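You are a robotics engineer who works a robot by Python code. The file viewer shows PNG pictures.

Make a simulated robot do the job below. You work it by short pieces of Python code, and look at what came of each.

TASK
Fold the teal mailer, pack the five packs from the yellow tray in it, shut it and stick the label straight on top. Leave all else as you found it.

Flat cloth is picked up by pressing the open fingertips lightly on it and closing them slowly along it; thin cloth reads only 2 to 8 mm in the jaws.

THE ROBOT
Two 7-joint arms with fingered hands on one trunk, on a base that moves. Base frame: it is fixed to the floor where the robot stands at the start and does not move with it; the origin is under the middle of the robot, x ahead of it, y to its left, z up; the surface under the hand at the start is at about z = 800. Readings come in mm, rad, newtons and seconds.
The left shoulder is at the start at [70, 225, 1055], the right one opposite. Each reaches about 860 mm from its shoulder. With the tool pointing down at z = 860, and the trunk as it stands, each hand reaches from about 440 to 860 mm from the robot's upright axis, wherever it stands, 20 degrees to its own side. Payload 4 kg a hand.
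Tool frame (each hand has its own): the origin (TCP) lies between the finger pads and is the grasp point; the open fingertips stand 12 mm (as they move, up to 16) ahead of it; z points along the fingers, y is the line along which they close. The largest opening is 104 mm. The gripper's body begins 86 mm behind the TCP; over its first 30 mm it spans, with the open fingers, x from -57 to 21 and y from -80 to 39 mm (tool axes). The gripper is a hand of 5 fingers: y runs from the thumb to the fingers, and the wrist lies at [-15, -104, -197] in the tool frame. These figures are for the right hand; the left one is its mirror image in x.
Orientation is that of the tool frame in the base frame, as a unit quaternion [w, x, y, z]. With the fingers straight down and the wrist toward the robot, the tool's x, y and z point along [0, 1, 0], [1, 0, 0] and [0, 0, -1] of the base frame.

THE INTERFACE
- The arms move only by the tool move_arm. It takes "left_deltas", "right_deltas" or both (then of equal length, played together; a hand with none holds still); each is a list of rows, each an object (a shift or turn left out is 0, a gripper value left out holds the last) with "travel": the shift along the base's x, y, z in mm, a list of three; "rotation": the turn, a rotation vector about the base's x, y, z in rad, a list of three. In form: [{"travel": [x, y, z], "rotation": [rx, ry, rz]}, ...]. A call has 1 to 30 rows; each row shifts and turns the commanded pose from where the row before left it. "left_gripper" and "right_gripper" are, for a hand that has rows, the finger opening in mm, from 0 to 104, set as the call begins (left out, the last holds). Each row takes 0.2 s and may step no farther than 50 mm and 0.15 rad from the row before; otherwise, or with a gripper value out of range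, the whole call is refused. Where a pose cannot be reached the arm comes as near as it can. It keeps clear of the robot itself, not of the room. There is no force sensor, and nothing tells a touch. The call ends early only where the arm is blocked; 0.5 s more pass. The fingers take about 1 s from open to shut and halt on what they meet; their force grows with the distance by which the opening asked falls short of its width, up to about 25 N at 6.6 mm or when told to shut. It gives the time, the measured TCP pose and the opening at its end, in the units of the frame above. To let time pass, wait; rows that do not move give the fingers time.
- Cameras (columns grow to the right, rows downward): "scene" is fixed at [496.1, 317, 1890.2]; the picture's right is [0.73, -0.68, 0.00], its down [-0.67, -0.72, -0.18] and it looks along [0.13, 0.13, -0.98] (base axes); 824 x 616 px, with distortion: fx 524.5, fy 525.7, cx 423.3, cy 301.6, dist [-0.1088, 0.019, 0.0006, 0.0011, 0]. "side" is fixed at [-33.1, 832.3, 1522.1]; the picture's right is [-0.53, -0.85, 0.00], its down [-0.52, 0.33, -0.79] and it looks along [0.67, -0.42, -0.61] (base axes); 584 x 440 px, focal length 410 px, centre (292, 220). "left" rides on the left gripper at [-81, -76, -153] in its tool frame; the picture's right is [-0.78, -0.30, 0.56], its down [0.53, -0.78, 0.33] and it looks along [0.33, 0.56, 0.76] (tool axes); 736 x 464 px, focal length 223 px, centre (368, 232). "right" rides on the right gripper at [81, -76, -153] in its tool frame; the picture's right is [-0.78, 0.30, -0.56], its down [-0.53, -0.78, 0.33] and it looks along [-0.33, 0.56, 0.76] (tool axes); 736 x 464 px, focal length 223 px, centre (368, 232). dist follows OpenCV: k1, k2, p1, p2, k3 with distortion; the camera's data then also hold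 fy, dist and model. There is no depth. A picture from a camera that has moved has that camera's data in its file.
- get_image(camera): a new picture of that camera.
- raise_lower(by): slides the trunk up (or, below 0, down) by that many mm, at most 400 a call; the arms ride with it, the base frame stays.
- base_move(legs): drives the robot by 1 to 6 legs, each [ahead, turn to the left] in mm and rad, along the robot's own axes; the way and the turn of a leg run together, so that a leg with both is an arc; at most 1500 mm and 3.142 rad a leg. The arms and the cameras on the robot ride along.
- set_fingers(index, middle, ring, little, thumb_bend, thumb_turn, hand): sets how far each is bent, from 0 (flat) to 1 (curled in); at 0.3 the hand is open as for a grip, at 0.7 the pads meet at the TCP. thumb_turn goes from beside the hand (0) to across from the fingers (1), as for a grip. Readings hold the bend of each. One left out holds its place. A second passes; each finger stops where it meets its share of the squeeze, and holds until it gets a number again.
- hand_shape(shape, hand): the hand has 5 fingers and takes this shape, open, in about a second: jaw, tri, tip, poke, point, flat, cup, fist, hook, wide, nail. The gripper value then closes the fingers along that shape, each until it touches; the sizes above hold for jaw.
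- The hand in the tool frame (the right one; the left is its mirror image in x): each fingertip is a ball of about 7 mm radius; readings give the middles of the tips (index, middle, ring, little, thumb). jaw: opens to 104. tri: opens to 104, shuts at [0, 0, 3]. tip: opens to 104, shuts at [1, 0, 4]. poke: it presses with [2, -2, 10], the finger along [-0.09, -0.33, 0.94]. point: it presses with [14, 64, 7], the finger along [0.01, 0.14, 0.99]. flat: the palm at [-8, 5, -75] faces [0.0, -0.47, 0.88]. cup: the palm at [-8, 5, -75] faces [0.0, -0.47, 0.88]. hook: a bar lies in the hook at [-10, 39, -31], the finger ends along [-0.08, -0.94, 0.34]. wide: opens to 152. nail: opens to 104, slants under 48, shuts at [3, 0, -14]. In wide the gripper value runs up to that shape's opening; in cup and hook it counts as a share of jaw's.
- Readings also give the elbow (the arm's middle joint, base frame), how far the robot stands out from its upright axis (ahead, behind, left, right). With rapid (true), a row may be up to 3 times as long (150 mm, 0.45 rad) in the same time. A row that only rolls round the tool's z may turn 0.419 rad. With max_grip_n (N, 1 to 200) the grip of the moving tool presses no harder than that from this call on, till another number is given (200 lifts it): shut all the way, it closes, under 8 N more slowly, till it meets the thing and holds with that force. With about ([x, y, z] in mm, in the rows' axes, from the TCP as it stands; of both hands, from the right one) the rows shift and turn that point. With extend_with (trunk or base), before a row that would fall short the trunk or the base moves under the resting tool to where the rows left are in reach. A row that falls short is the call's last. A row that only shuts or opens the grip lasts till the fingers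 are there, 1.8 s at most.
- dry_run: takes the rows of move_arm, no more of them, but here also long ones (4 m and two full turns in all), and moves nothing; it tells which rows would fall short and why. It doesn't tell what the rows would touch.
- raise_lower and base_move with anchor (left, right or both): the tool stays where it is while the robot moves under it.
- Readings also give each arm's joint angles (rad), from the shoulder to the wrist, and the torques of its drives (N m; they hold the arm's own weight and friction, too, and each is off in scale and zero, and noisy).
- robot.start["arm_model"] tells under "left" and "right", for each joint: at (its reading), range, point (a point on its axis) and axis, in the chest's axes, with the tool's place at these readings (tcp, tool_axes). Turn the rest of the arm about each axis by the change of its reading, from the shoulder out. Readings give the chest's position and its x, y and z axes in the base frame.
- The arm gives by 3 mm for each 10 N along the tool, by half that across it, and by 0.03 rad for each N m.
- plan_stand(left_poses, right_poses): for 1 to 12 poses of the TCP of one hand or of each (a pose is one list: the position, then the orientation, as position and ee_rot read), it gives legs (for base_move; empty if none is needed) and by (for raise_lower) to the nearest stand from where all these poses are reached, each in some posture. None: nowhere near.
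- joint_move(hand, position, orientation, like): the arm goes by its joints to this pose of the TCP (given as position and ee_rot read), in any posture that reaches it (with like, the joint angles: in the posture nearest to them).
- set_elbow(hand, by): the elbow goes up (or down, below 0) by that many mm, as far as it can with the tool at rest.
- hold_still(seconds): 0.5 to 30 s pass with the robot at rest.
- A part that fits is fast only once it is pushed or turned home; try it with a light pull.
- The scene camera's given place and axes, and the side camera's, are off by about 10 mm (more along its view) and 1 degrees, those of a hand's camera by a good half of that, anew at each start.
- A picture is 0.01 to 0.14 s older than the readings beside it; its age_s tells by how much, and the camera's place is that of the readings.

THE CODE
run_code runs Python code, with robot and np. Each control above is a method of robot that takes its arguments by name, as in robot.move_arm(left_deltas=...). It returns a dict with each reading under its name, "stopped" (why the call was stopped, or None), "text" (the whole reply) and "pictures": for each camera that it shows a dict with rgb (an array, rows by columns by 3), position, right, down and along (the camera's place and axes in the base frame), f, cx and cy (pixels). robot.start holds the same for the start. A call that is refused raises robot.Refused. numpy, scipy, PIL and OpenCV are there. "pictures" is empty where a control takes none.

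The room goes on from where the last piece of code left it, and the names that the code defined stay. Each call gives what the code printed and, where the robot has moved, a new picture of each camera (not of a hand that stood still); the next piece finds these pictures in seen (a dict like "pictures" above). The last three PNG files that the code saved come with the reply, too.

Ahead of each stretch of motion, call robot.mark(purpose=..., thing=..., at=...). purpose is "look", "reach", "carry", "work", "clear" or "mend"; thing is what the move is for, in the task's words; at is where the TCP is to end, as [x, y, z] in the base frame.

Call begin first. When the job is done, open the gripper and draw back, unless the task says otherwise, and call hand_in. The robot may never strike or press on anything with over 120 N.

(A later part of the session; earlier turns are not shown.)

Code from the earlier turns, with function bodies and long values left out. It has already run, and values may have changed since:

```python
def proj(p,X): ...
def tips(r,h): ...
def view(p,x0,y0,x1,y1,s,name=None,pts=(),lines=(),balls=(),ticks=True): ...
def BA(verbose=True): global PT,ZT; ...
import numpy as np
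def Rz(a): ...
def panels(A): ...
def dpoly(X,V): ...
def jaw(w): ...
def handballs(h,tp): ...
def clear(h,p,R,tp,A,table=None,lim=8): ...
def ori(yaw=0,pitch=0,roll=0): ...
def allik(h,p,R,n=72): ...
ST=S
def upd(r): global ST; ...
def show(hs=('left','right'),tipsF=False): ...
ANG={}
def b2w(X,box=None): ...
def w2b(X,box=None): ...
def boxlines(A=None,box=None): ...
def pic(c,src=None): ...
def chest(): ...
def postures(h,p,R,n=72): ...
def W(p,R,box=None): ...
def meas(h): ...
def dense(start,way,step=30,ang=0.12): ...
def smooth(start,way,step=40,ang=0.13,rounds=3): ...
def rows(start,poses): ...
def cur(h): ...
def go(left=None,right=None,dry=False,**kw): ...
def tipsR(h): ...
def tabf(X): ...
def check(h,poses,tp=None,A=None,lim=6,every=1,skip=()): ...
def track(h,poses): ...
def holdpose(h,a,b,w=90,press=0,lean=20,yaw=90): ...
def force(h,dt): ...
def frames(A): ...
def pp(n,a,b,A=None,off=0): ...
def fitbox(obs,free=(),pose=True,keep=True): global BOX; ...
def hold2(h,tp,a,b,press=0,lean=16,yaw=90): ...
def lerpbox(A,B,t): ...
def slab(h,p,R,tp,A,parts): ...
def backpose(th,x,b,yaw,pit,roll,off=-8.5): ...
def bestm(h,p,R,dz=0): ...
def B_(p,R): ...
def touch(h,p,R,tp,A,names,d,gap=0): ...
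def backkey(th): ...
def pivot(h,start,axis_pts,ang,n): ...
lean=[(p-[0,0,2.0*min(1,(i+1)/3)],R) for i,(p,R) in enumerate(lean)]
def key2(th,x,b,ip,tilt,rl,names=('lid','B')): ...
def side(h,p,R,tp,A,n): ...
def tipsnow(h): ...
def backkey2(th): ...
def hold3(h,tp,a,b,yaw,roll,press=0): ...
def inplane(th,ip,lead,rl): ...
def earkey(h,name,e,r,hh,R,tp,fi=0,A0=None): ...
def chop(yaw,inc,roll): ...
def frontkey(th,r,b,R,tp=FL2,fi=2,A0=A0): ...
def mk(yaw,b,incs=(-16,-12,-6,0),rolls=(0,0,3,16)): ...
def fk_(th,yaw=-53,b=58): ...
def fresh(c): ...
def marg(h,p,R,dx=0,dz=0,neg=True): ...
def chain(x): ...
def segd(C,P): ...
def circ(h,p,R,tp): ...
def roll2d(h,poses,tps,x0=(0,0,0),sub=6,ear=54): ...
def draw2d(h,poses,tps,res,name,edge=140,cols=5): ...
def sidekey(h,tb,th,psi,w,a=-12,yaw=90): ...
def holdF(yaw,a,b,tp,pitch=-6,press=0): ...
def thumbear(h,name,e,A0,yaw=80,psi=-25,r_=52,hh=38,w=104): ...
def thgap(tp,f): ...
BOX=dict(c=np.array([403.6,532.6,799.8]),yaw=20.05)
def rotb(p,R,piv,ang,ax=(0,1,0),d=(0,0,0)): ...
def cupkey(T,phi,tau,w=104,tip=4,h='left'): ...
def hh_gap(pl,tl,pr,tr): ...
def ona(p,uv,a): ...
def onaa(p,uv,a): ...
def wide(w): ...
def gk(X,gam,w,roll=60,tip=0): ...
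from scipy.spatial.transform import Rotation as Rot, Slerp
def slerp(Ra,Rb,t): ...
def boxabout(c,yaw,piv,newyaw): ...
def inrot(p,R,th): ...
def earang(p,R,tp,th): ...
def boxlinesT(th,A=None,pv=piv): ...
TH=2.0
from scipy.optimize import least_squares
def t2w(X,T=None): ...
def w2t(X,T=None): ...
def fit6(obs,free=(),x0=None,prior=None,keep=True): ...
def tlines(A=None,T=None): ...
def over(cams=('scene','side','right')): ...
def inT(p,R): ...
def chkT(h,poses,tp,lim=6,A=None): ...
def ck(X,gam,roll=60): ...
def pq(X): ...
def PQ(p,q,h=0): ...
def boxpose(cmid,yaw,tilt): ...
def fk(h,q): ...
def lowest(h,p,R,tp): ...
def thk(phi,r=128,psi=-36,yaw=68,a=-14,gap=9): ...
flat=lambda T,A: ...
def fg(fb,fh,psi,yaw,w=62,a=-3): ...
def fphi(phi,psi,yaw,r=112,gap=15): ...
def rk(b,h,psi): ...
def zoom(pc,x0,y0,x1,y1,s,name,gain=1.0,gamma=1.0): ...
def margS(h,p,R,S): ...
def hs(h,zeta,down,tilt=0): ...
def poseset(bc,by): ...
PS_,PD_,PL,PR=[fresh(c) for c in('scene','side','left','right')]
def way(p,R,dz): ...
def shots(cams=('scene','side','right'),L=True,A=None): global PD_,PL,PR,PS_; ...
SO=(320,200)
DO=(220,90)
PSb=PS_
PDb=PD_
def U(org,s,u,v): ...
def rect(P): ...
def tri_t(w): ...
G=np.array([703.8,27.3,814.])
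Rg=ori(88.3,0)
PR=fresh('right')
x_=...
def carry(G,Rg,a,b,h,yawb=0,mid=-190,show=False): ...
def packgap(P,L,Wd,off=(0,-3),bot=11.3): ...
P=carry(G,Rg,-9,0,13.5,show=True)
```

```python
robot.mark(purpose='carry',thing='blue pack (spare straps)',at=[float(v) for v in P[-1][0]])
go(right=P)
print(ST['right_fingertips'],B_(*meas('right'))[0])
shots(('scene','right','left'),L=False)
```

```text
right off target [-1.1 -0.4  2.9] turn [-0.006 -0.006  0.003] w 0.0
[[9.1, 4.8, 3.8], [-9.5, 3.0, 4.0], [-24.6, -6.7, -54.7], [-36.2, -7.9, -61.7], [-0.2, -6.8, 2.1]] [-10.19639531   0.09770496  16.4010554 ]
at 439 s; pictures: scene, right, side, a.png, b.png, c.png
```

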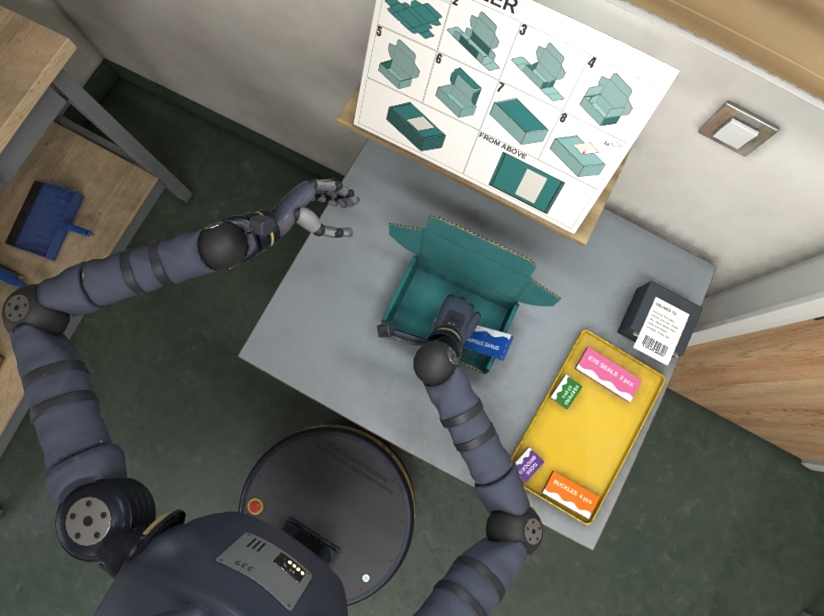

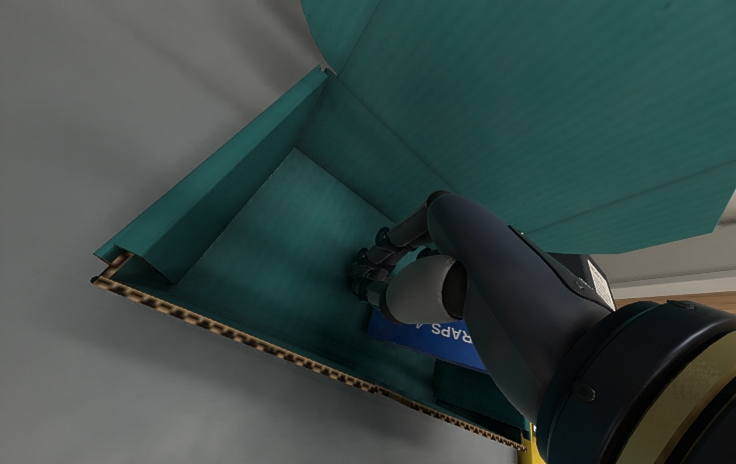

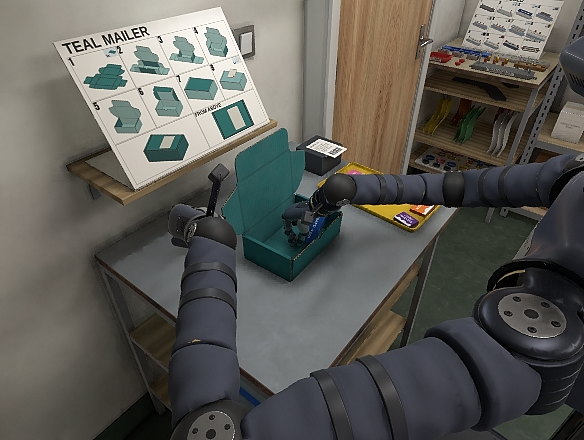

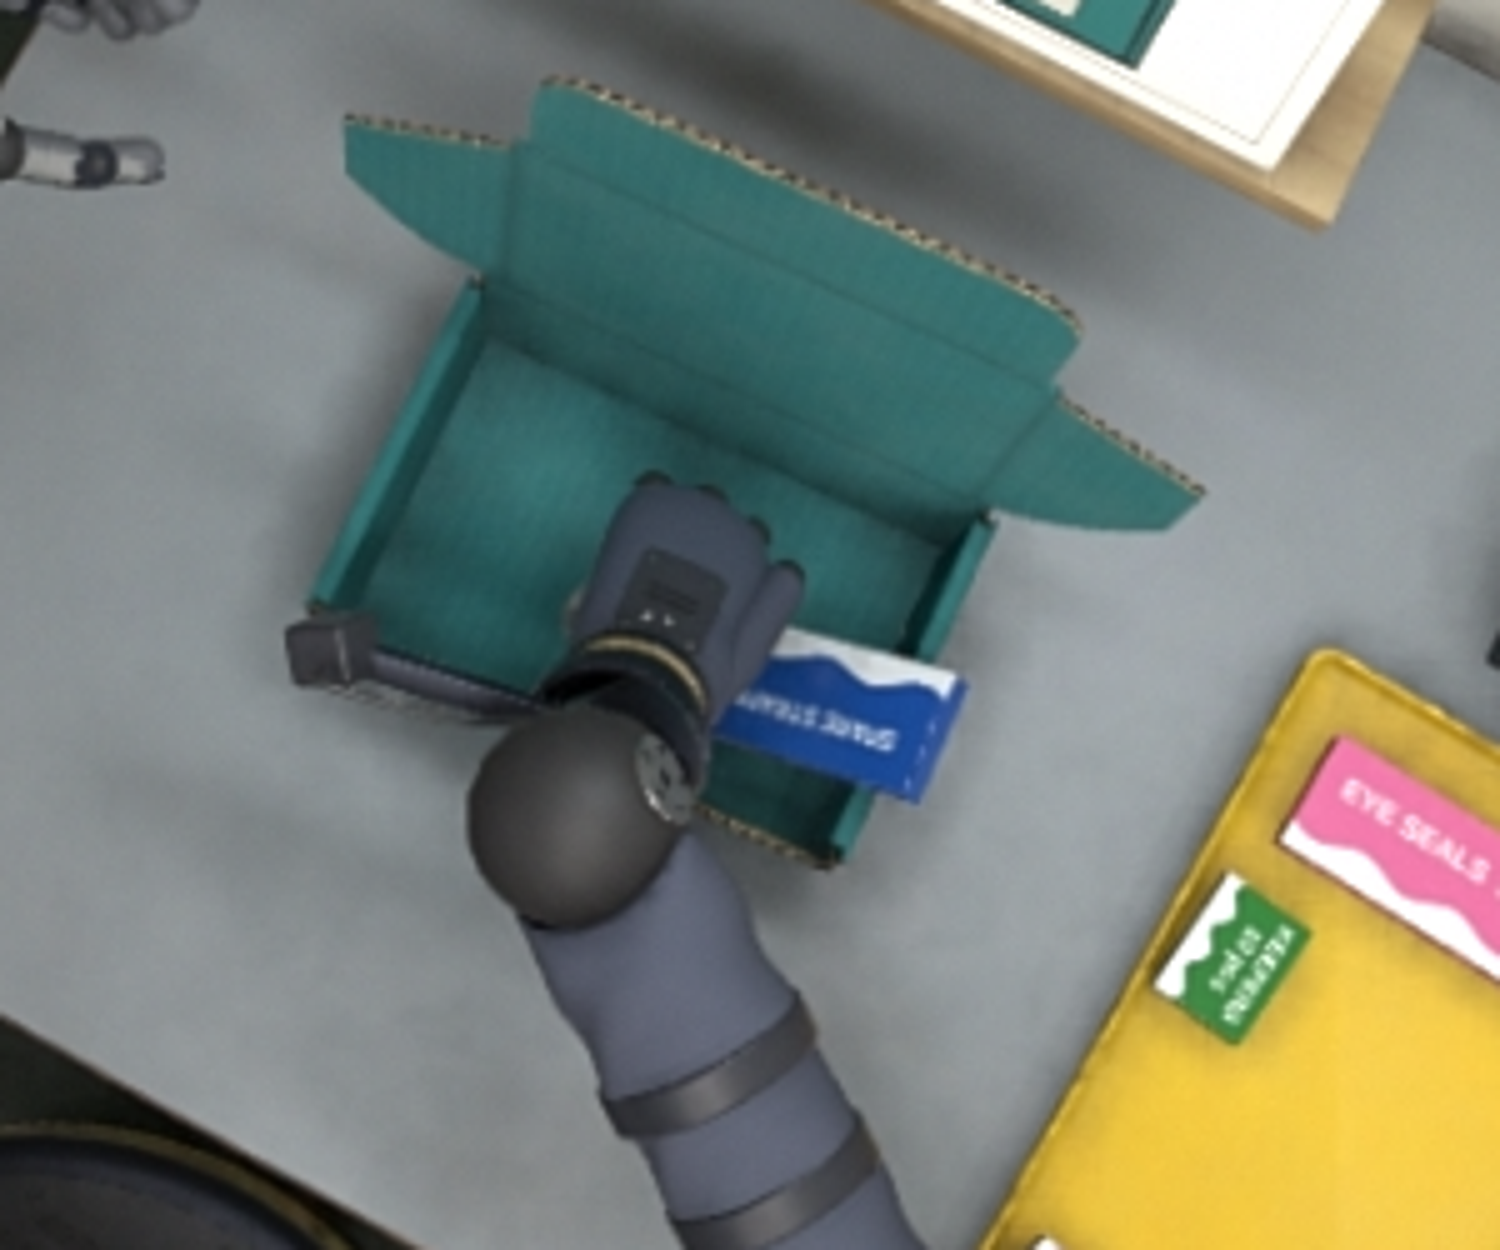

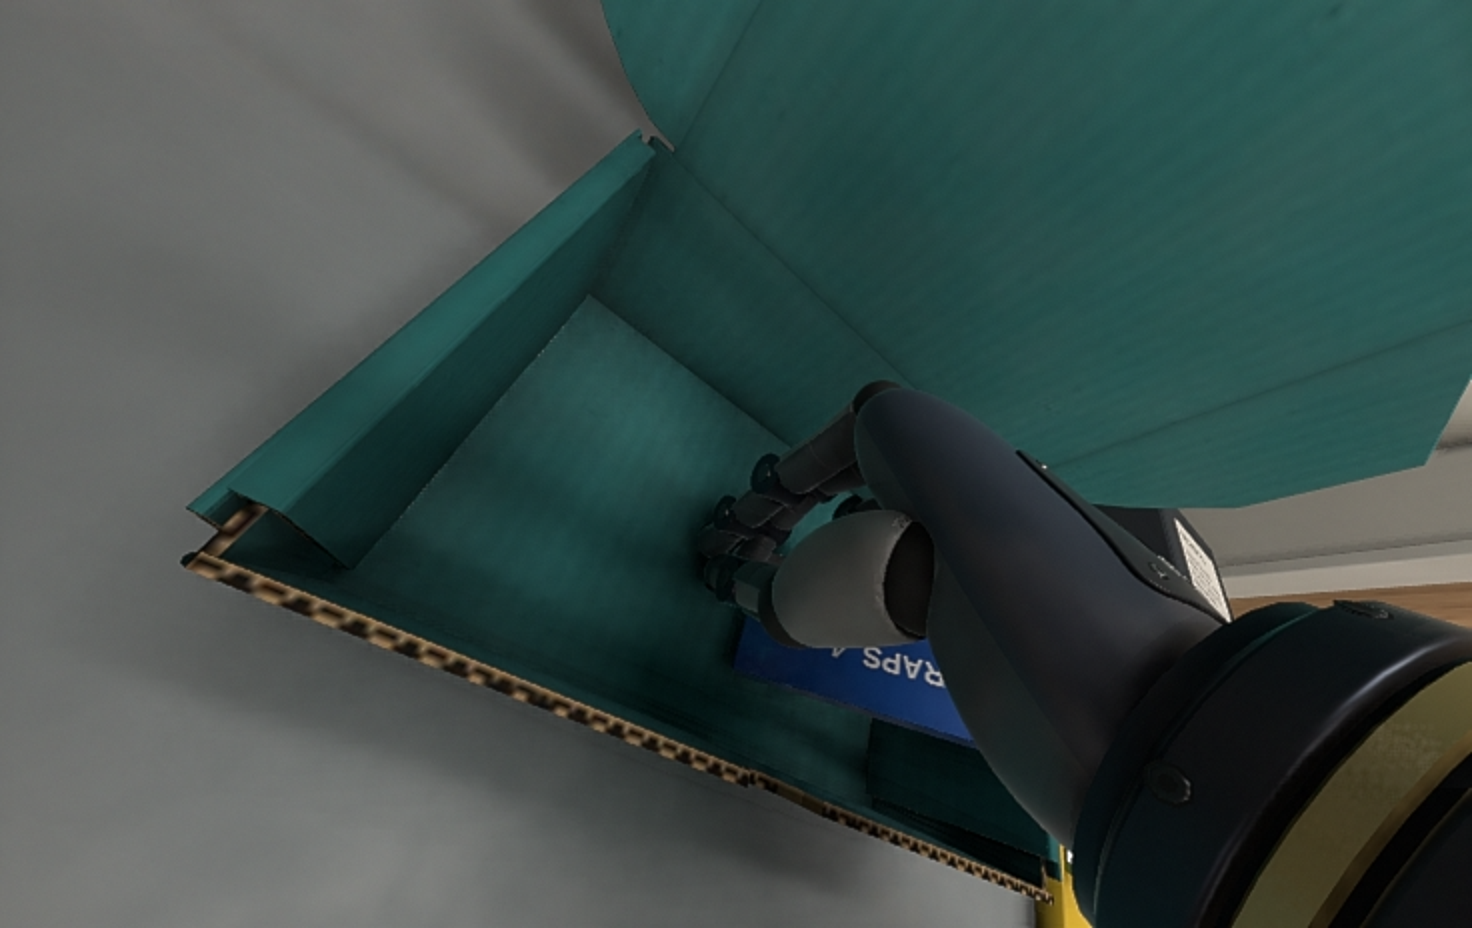

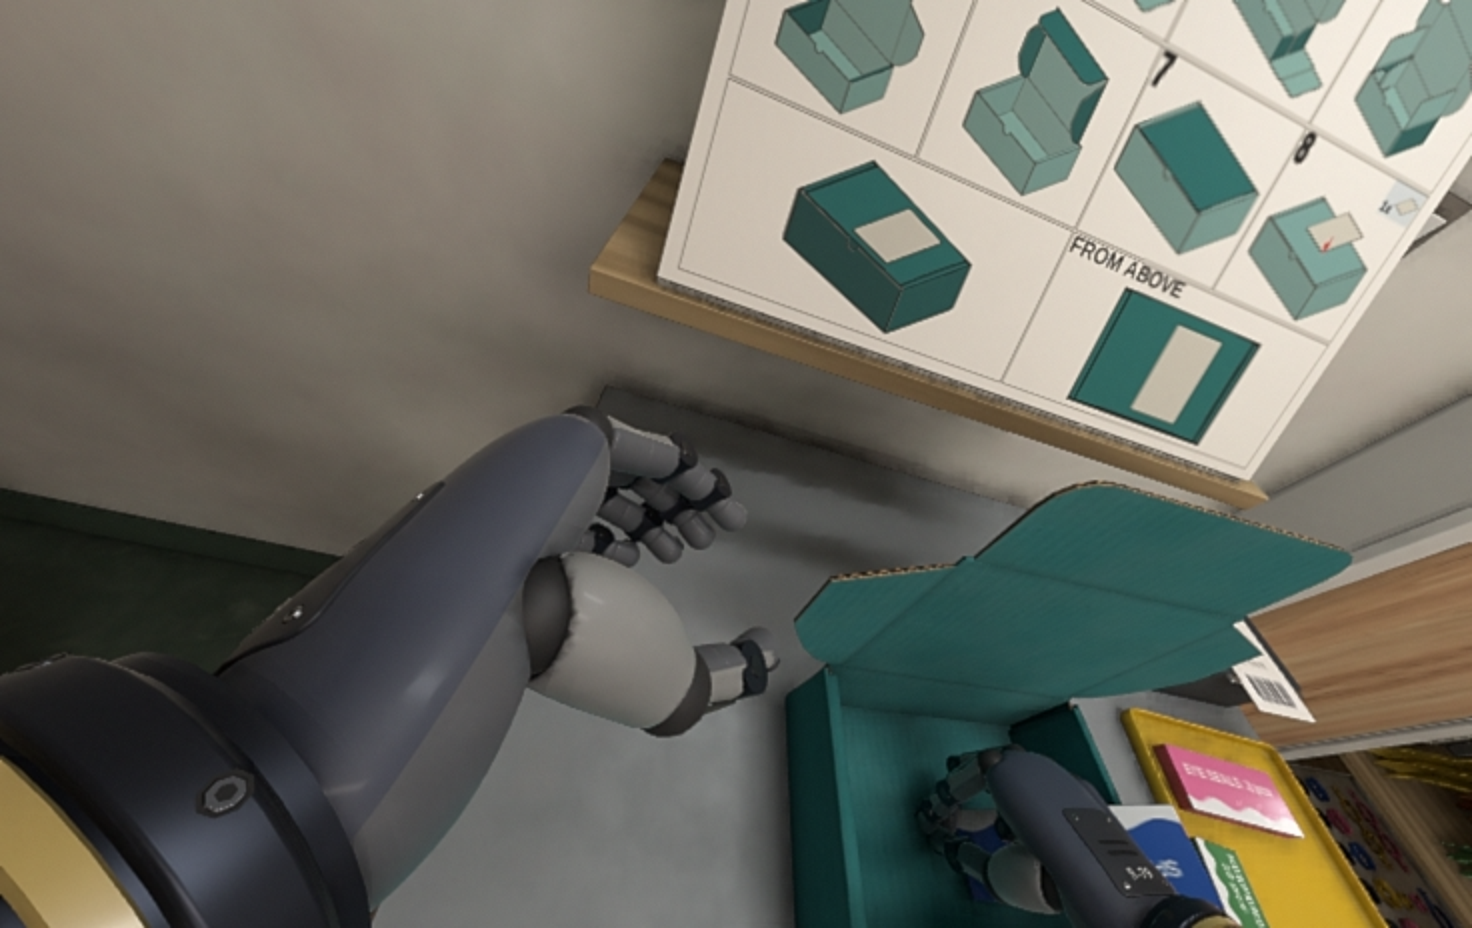

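```python
zoom(PD_,270,190,350,265,14,'a.png',gain=1.8,gamma=.8)
zoom(PL,440,350,640,464,7,'b.png',gain=1.8,gamma=.8)
zoom(PR,320,220,520,400,7,'c.png',gain=2.5,gamma=.8)
print(ST['right_joint torques'])
```

```text
[13.99, -0.59, 8.01, 5.64, -0.79, 0.12, 0.08]
at 439 s; pictures: a.png, b.png, c.png
```

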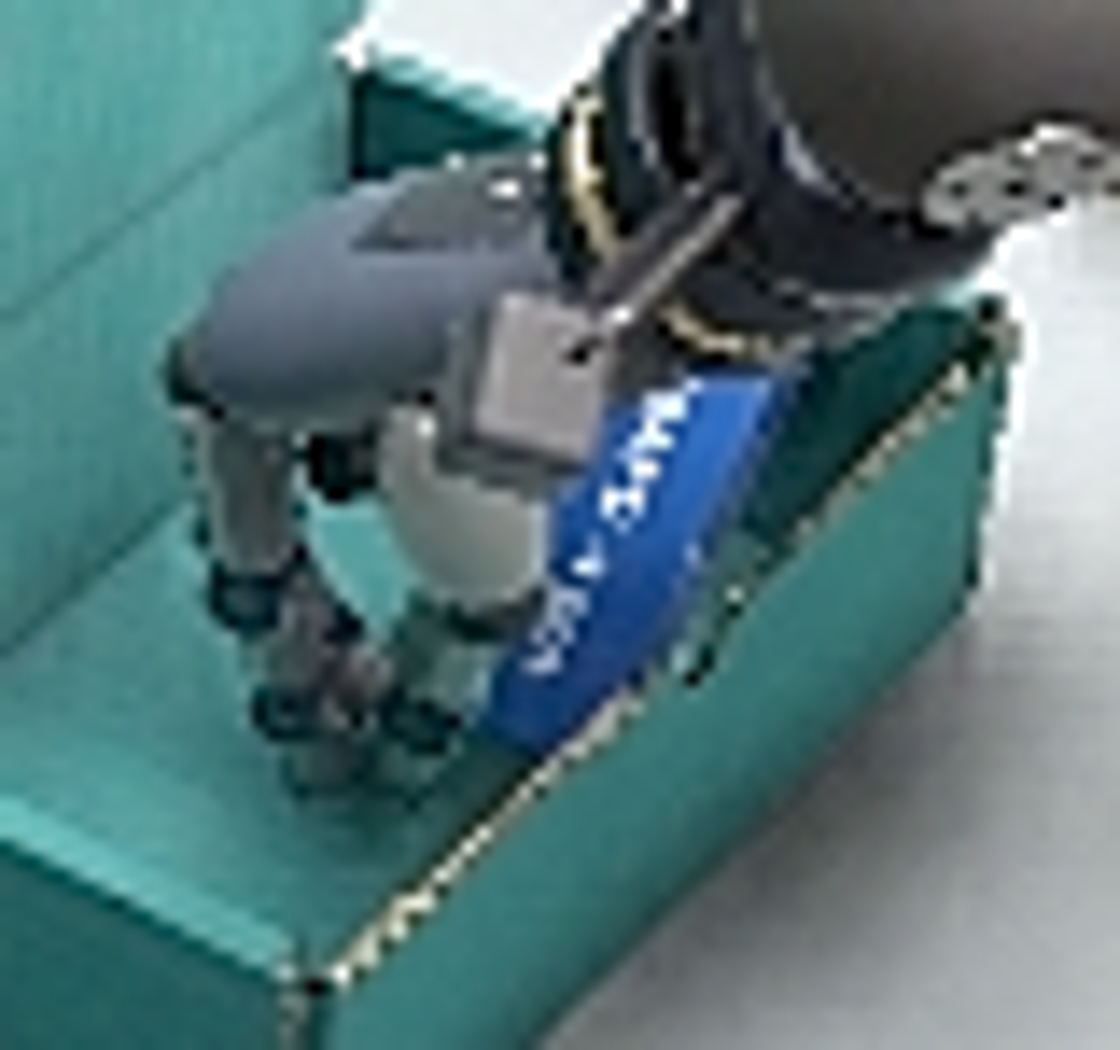

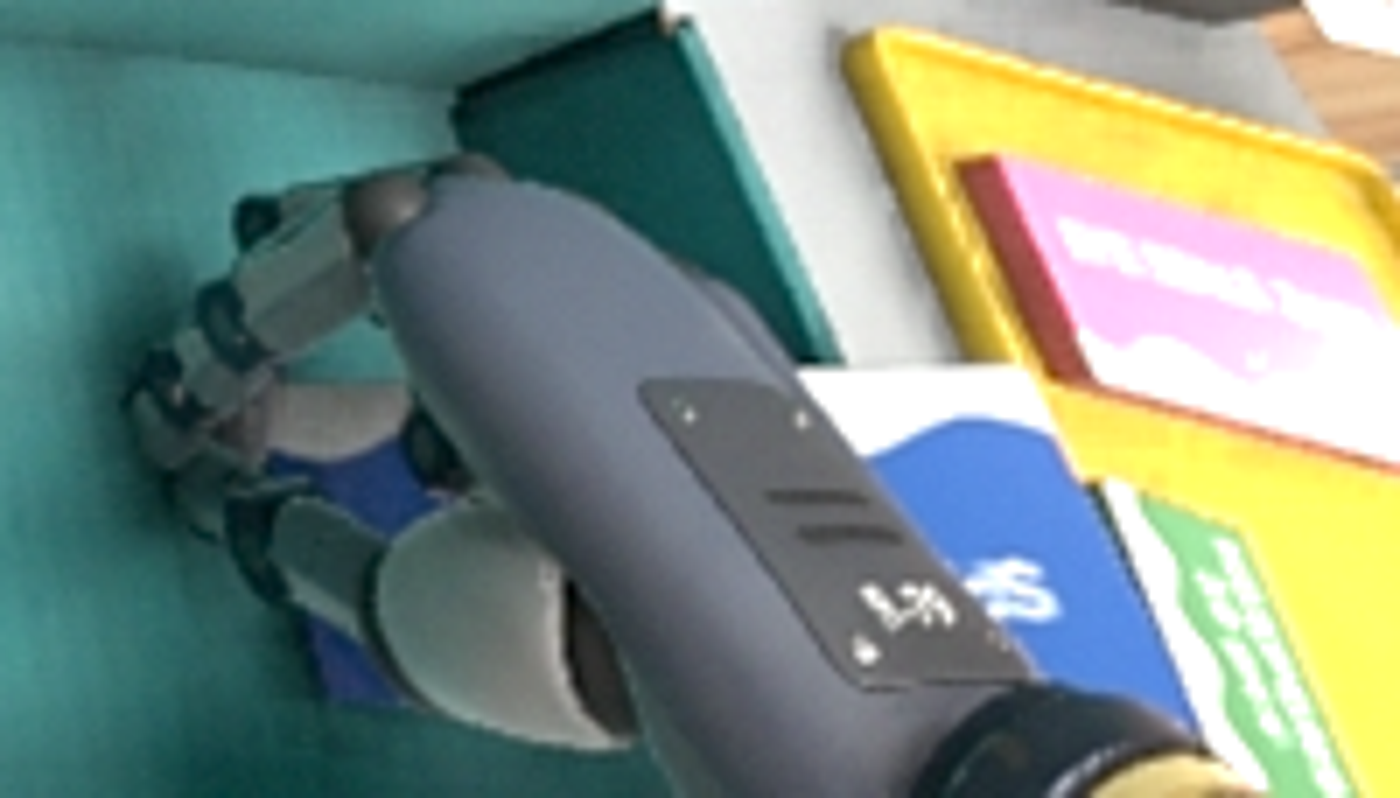

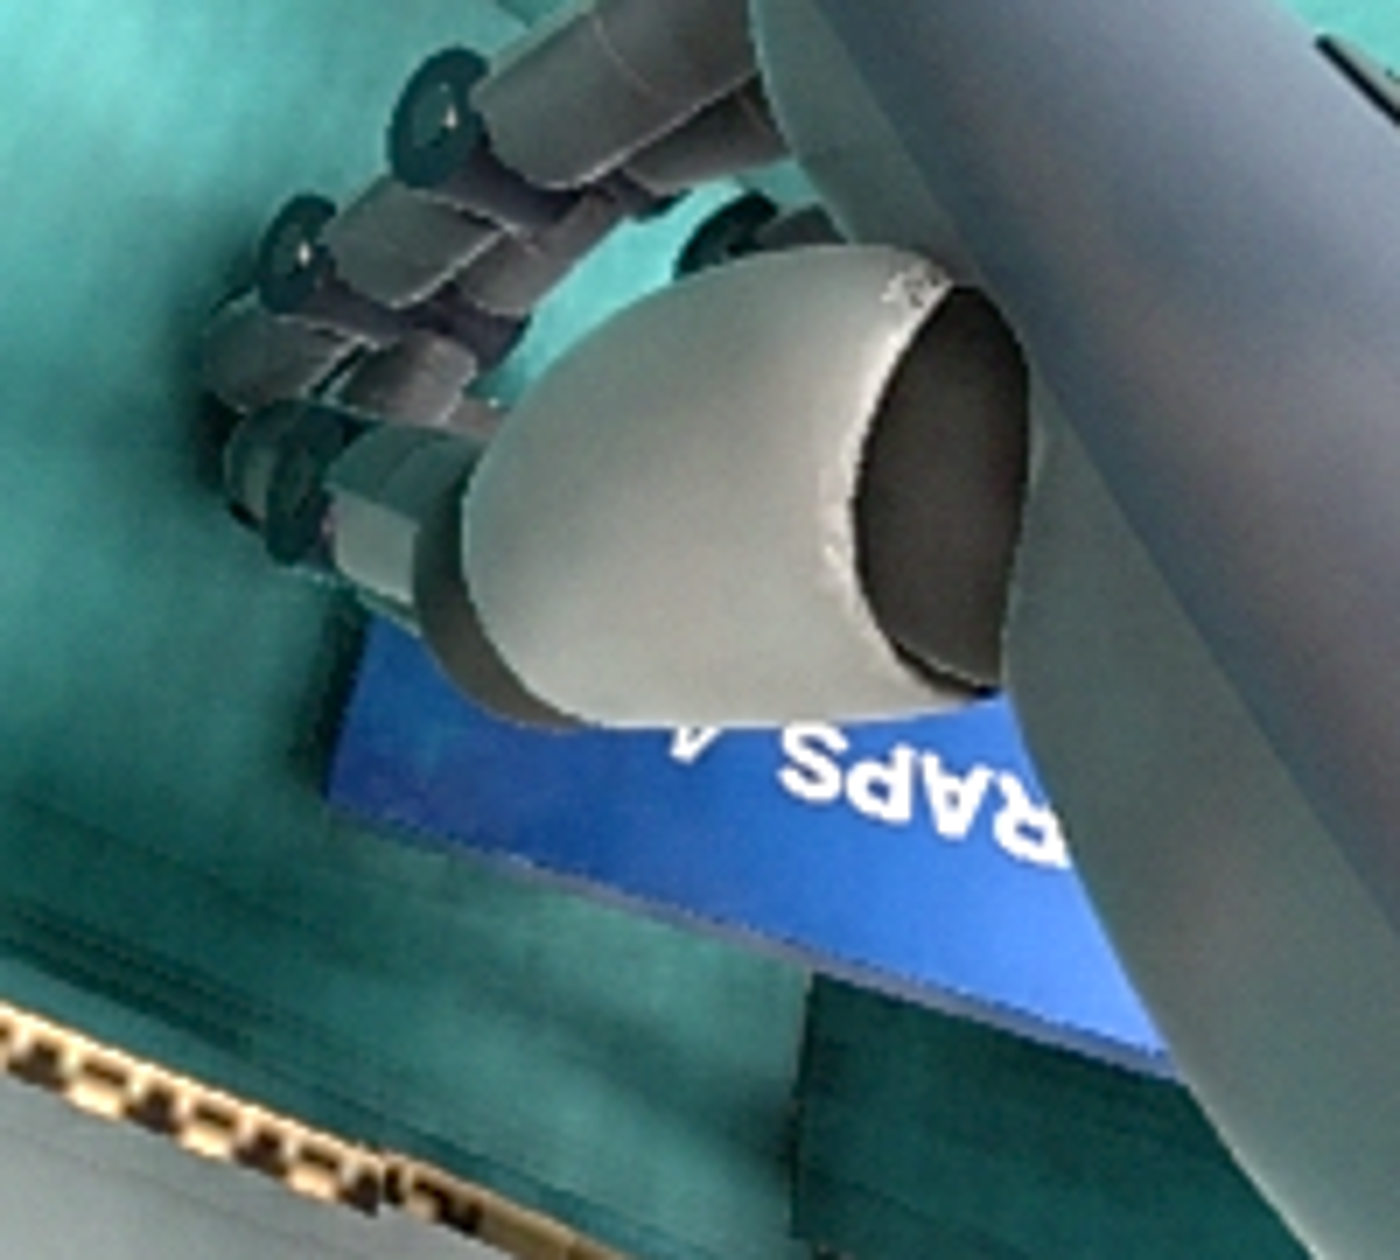

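```python
def fitpack(pts,lines,x0,L,Wd,T=10,freeT=False):
    def pose(x): return x[:3],Rot.from_rotvec(x[3:6]).as_matrix()@R00
    def res(x):
        c,R=pose(x); o=[]; t=x[6]
        f=lambda l:b2w(c+R@np.array([l[0]*L/2,l[1]*Wd/2,-l[2]*t]))
        for pc,org,s,l,uv in pts: o+=list(np.ravel(proj(pc,f(l)))-U(org,s,*uv))
        for pc,org,s,l1,l2,uv in lines:
            A=np.ravel(proj(pc,f(l1))); B=np.ravel(proj(pc,f(l2))); d=(B-A)/np.linalg.norm(B-A); q=U(org,s,*uv)-A; o.append(d[0]*q[1]-d[1]*q[0])
        o.append((t-T)*(0.05 if freeT else 10)); return np.array(o)
    R00=x0[1]; s=least_squares(res,np.r_[x0[0],0,0,0,T]); c,R=pose(s.x)
    print('c',c.round(1),'X',R[:,0].round(2),'Y',R[:,1].round(2),'Z',R[:,2].round(2),'T',s.x[6].round(1),'res',s.fun.round(1)); return c,R
Rp0=np.c_[[0,-.78,.62],[1,0,0],[0,.62,.78]]; Rp0=Rot.from_matrix(Rp0).as_matrix()
lo=(440,350); ro2=(320,220)
cp,Rp=fitpack([(PS_,SO,5,(1,1,0),(955,672)),(PS_,SO,5,(1,-1,0),(893,790)),(PS_,SO,5,(1,1,1),(970,684)),(PS_,SO,5,(1,-1,1),(917,803)),(PL,lo,7,(1,1,0),(1028,366)),(PL,lo,7,(-1,-1,0),(328,700)),(PR,ro2,7,(-1,-1,0),(328,797))],
 [(PL,lo,7,(-1,1,0),(1,1,0),(280,385)),(PR,ro2,7,(-1,-1,0),(1,-1,0),(1165,1055)),(PR,ro2,7,(-1,-1,1),(1,-1,1),(1185,1085)),(PR,ro2,7,(-1,-1,0),(-1,1,0),(370,622))],(np.array([-20,-65,50.]),Rp0),140,49.5,freeT=True)
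for l in [(-1,-1,0),(-1,1,0),(-1,-1,1),(-1,1,1),(1,-1,0),(1,1,0)]: print(l,(cp+Rp@np.array([l[0]*70,l[1]*24.7,-l[2]*10])).round(1))
print(w2b(tips(ST,'right')).round(1))
```

```text
c [-22.4 -64.4  65.2] X [ 0.01 -0.75  0.66] Y [ 1.   -0.03 -0.05] Z [0.06 0.66 0.75] T 10.6 res [ 0.1 -0.2  1.3 -0.1 -0.3 -0.2 -0.8 -0.4  0.3 -1.1  0.4 -0.3 -0.9 -0.2
  0.8 -0.1 -1.1 -0.5  0. ]
(-1, -1, 0) [-47.5 -11.1  20.1]
(-1, 1, 0) [  1.8 -12.7  17.7]
(-1, -1, 1) [-48.1 -17.7  12.6]
(-1, 1, 1) [  1.2 -19.4  10.2]
(1, -1, 0) [ -46.5 -116.   112.8]
(1, 1, 0) [   2.8 -117.6  110.4]
[[ -5.4   9.2  12.5]
 [ -7.2  -9.4  12.5]
 [-17.  -24.1  71.3]
 [-18.2 -35.6  78.4]
 [-17.   -0.1  14.3]]
at 439 s; pictures: none, as the robot has not moved
```

```python
def packlines(c,R,L,Wd,T=10,w=b2w):
    V=lambda z:np.array([c+R@np.array([x*L/2,y*Wd/2,z]) for x,y in((-1,-1),(1,-1),(1,1),(-1,1),(-1,-1))])
    return [w(V(0)),w(V(-T))]
Ls=boxlines()+packlines(cp,Rp,140,49.5)
view(PD_,260,180,360,280,11,'a.png',lines=Ls,balls=tips(ST,'right'))
view(PL,380,330,640,464,6,'b.png',lines=Ls,balls=tips(ST,'right'))
view(PR,60,40,560,464,3,'c.png',lines=Ls,balls=tips(ST,'right'))
```

```text
at 439 s; pictures: a.png, b.png, c.png
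```

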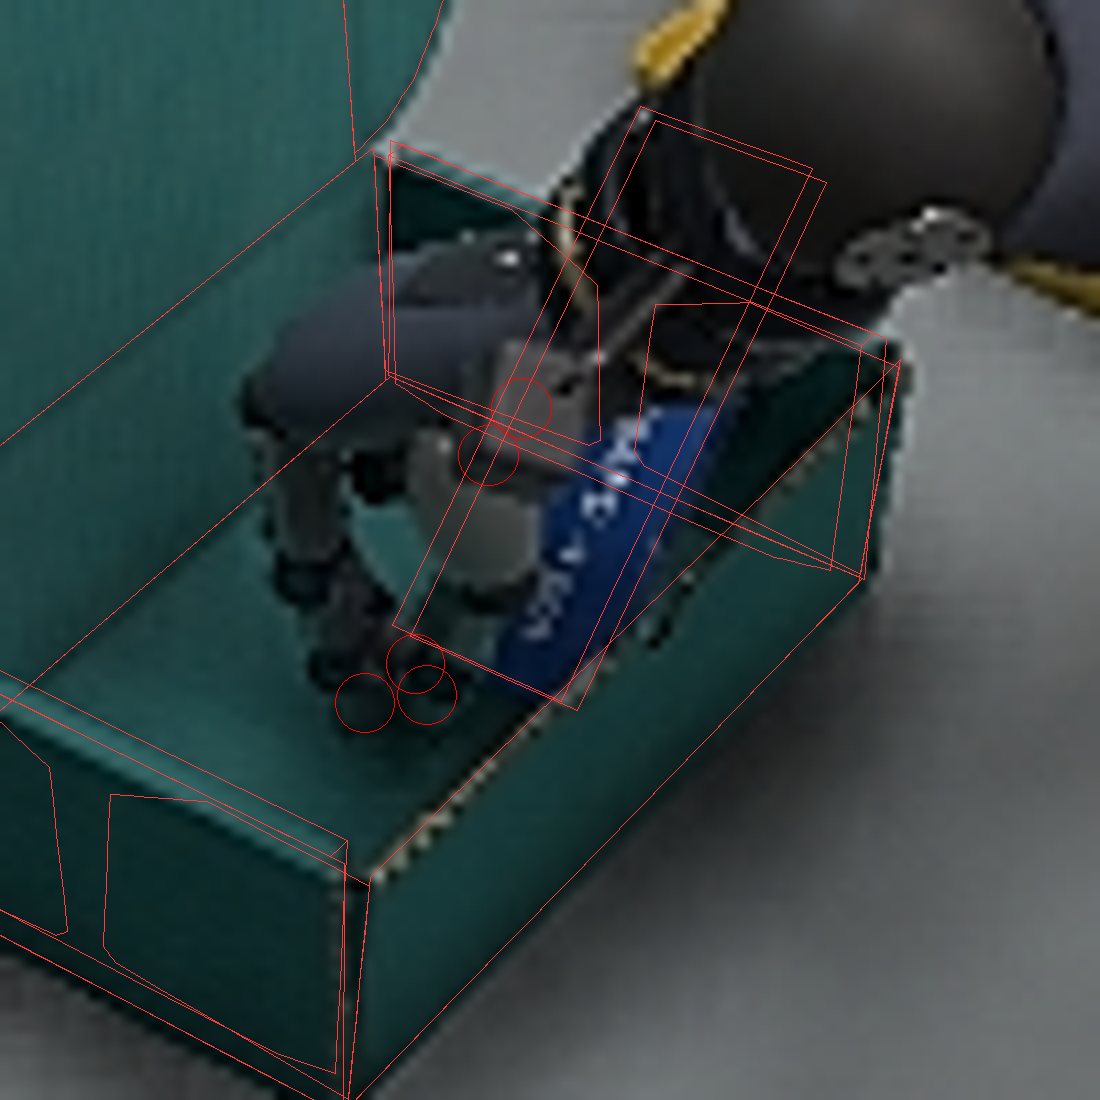

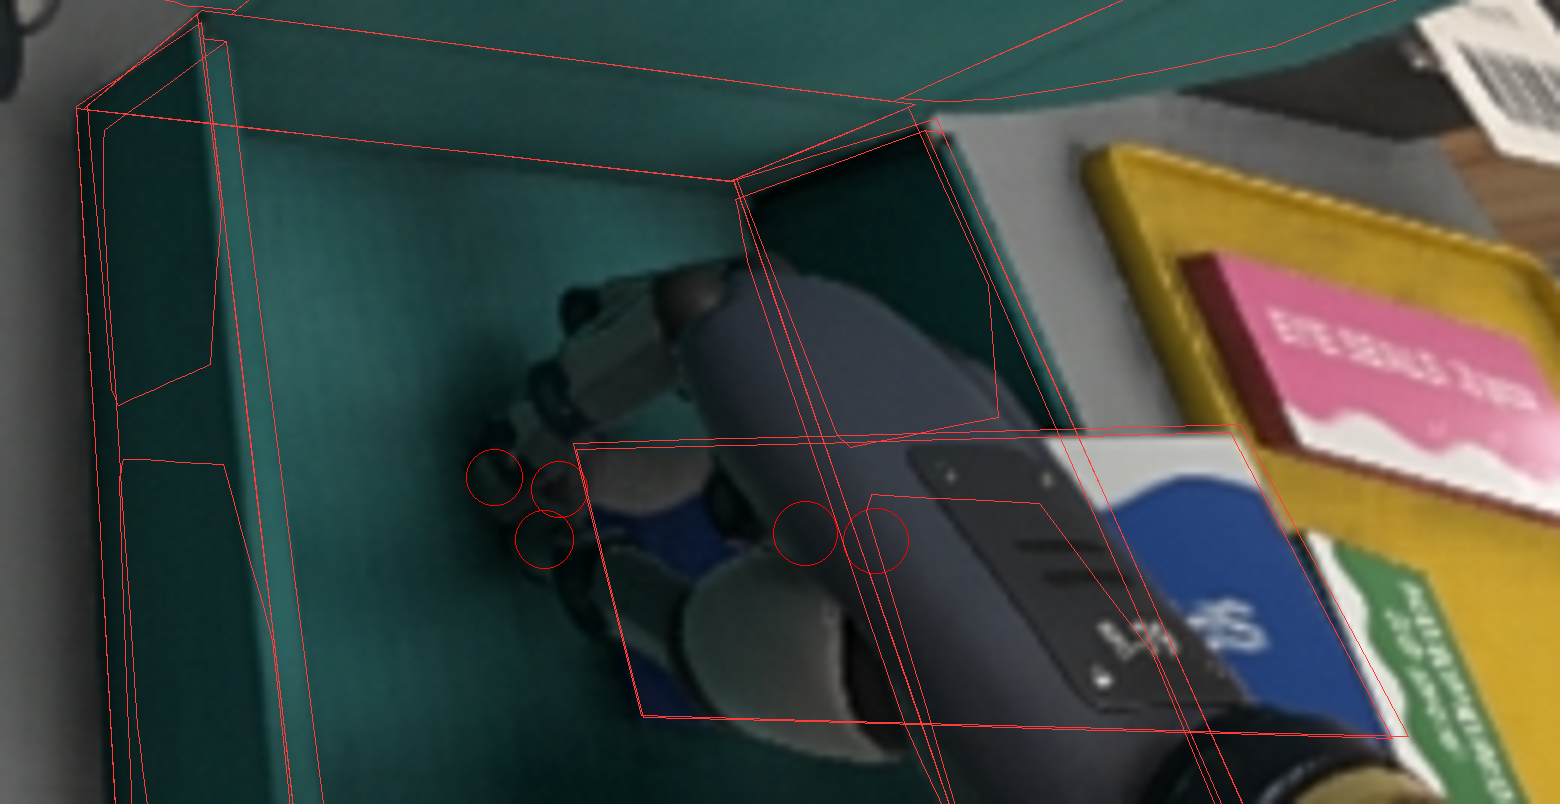

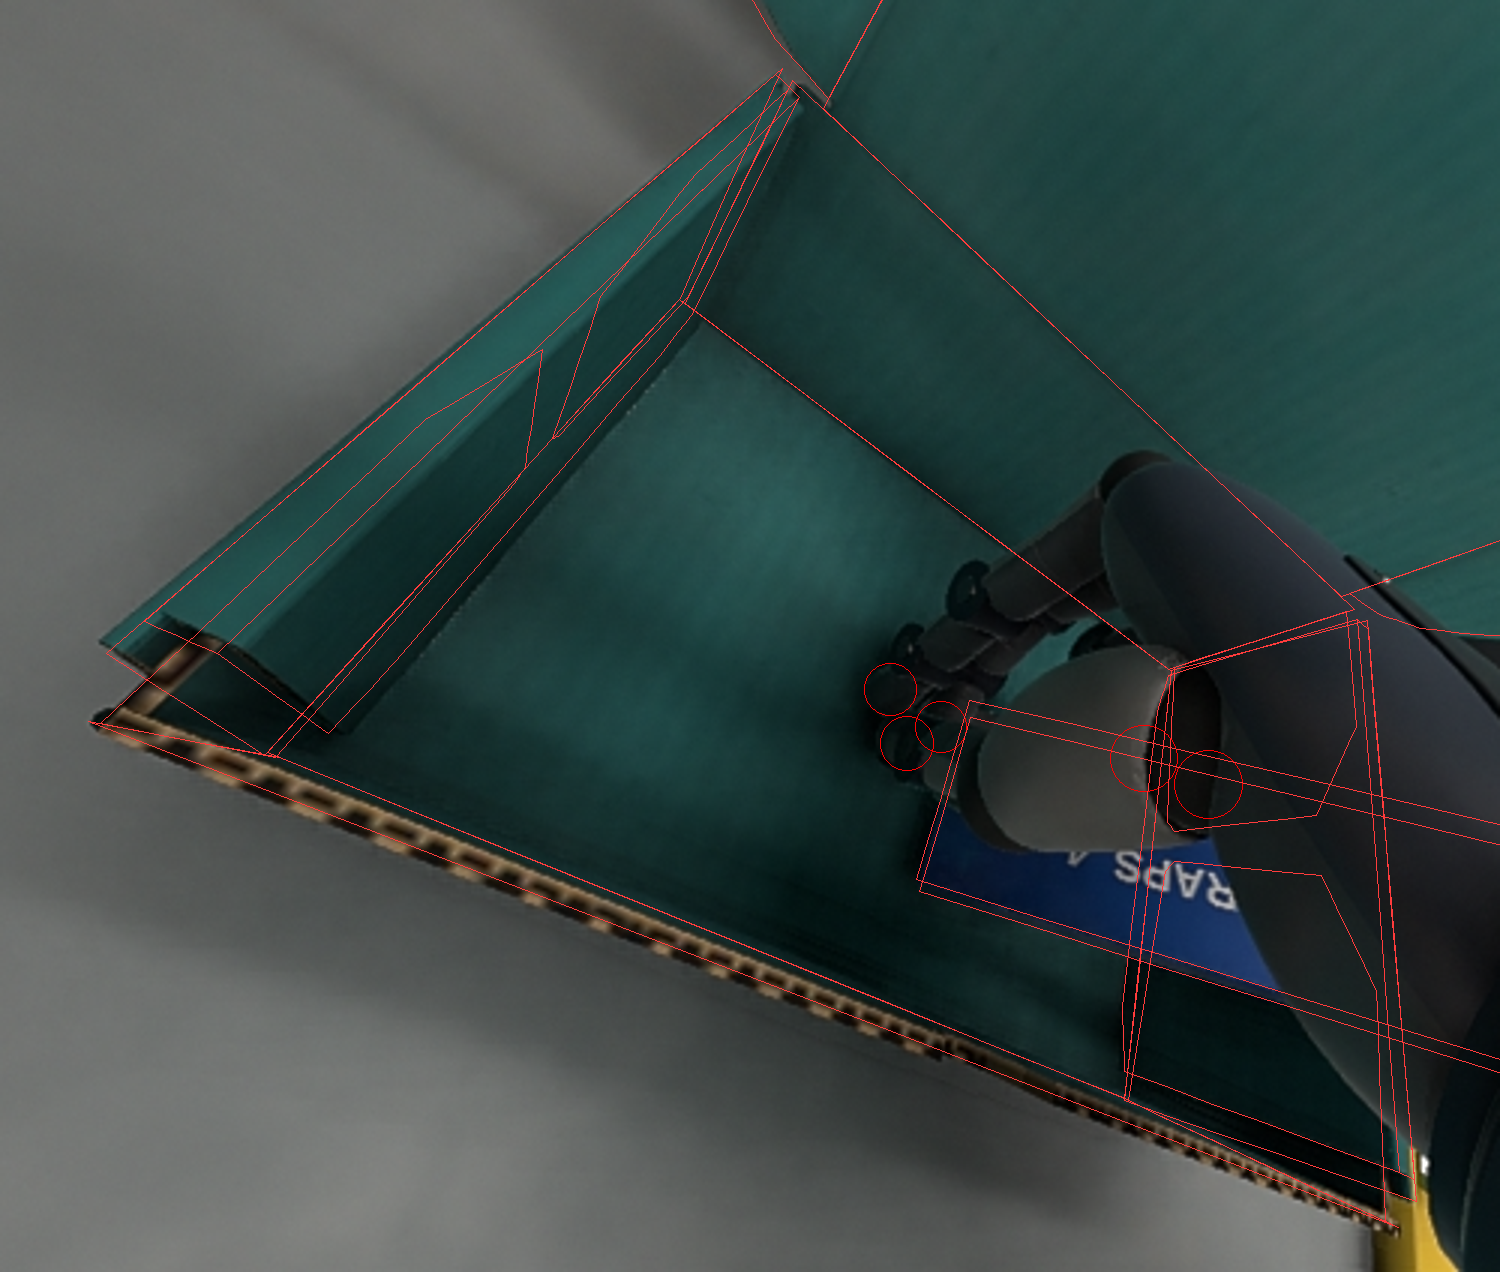

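```python
def res(x):
    # a at centre, b of lower bottom edge, yaw
    c,R=lean(x); o=[]
    f=lambda l:b2w(c+R@np.array([l[0]*70,l[1]*24.7,-l[2]*10.]))
    for pc,org,s,l,uv,w in [(PS_,SO,5,(1,1,0),(955,672),1),(PS_,SO,5,(1,-1,0),(893,790),1),(PS_,SO,5,(1,1,1),(970,684),1),(PS_,SO,5,(1,-1,1),(917,803),1),(PR,ro2,7,(-1,-1,0),(328,797),.5)]:
        o+=list(w*(np.ravel(proj(pc,f(l)))-U(org,s,*uv)))
    for pc,org,s,l1,l2,uv,w in [(PR,ro2,7,(-1,-1,0),(1,-1,0),(1165,1055),.5),(PD_,(270,190),14,(-1,-1,0),(-1,1,0),(485,728),1),(PD_,(270,190),14,(-1,-1,0),(1,-1,0),(775,378),1)]:
        A=np.ravel(proj(pc,f(l1))); B=np.ravel(proj(pc,f(l2))); d=(B-A)/np.linalg.norm(B-A); q=U(org,s,*uv)-A; o.append(w*(d[0]*q[1]-d[1]*q[0]))
    return np.array(o)
def lean(x):
    a,b0,yw,hw=x; th=np.arctan2(hw-3,b0+101.5); R=Rz(yw)@np.c_[[0,-np.cos(th),np.sin(th)],[1,0,0],[0,np.sin(th),np.cos(th)]]
    return np.array([a,b0,3])+R@np.array([70,0,10.]),R
s=least_squares(res,[-22,-20,0,77]); cp,Rp=lean(s.x); print(s.x.round(1),s.fun.round(1),cp.round(1),np.degrees(np.arcsin(Rp[2,0])))
th=np.degrees(np.arcsin(Rp[2,0]))
for roll in (-25,-33,-th):
    Rg=ori(0,0,roll); g=cp+Rp@np.array([-5,3,-3.]); print(roll,g.round(0),clear('right',g,Rg,tri_t(64),ANG,None,20)[:3],round(marg('right',*W(g,Rg))[0],2))
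```

```text
[-20.3 -26.   -1.3  80. ] [-0.1  0.1  1.1  0.3 -0.3 -0.2 -0.8 -0.2  0.1 -0.2 -0.3 -0.3  0.3] [-21.2 -67.9  60. ] 45.58455991305338
-25 [-18. -67.  54.] [(9.8, 'th', 'F'), (17.2, 'f2', 'iR'), (17.2, 'f2', 'sR')] 0.61
-33 [-18. -67.  54.] [(9.8, 'th', 'F')] 0.52
-45.58455991305338 [-18. -67.  54.] [(9.8, 'th', 'F'), (11.5, 'cam', 'F'), (14.3, 'cam', 'oL')] 0.44
at 439 s; pictures: none, as the robot has not moved
```

```python
Rg=ori(-1,0,-40); g=cp+Rp@np.array([-3,2,-2.3]); nrm=Rp[:,2]
p0,R0b=B_(*cur('right'))
P=smooth(W(p0,R0b),[W(p0+[-2,8,22],slerp(R0b,Rg,.1)),W(np.array([-16,-18,62.]),slerp(R0b,Rg,.65)),W(g+nrm*20,Rg)],step=20,ang=.12)
check('right',P,tri_t(66),lim=9); track('right',P)
def gap_to_pack(P,tp,c,R,L,Wd,T=10,h='right'):
    Nn,X,r=handballs(h,tp); o=[]
    for p,Rr in P:
        Y=(w2b(p+X@Rr.T)-c)@R+[0,0,T/2]; d=np.linalg.norm(np.maximum(np.abs(Y)-[L/2,Wd/2,T/2],0),axis=1)-r; i=np.argmin(d); o.append((round(float(d[i]),1),str(Nn[i])))
    return o
print(gap_to_pack(P,tri_t(66),cp,Rp,140,49.5)); print(gap_to_pack(P,tri_t(10),cp,Rp,140,49.5))
robot.mark(purpose='mend',thing='blue pack (spare straps)',at=[float(v) for v in b2w(g)])
go(right=P,right_gripper=66)
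shots(('scene','side','right'),L=False)
Ls=packlines(cp,Rp,140,49.5)
view(PD_,260,170,370,280,10,'b.png',lines=Ls,balls=tips(ST,'right'))
view(PR,200,140,560,420,4,'c.png',lines=Ls,balls=tips(ST,'right'))
```

```text
right end q [ 1.23  0.2  -1.45  1.49  0.34 -1.84  0.8 ] least margin 0.17 elbow [ 502.  102. 1029.]
[(19.9, 'f3'), (28.1, 'th'), (29.1, 'th'), (28.4, 'th'), (25.6, 'th'), (20.1, 'th'), (13.8, 'th')]
[(15.4, 'f1'), (21.1, 'f1'), (22.3, 'f1'), (21.9, 'f1'), (19.2, 'f1'), (13.4, 'f1'), (5.9, 'f1')]
right off target [1.1 1.  2. ] turn [ 0.003 -0.001  0.005] w 67.7
at 441 s; pictures: scene, right, side, a.png, b.png, c.png
```

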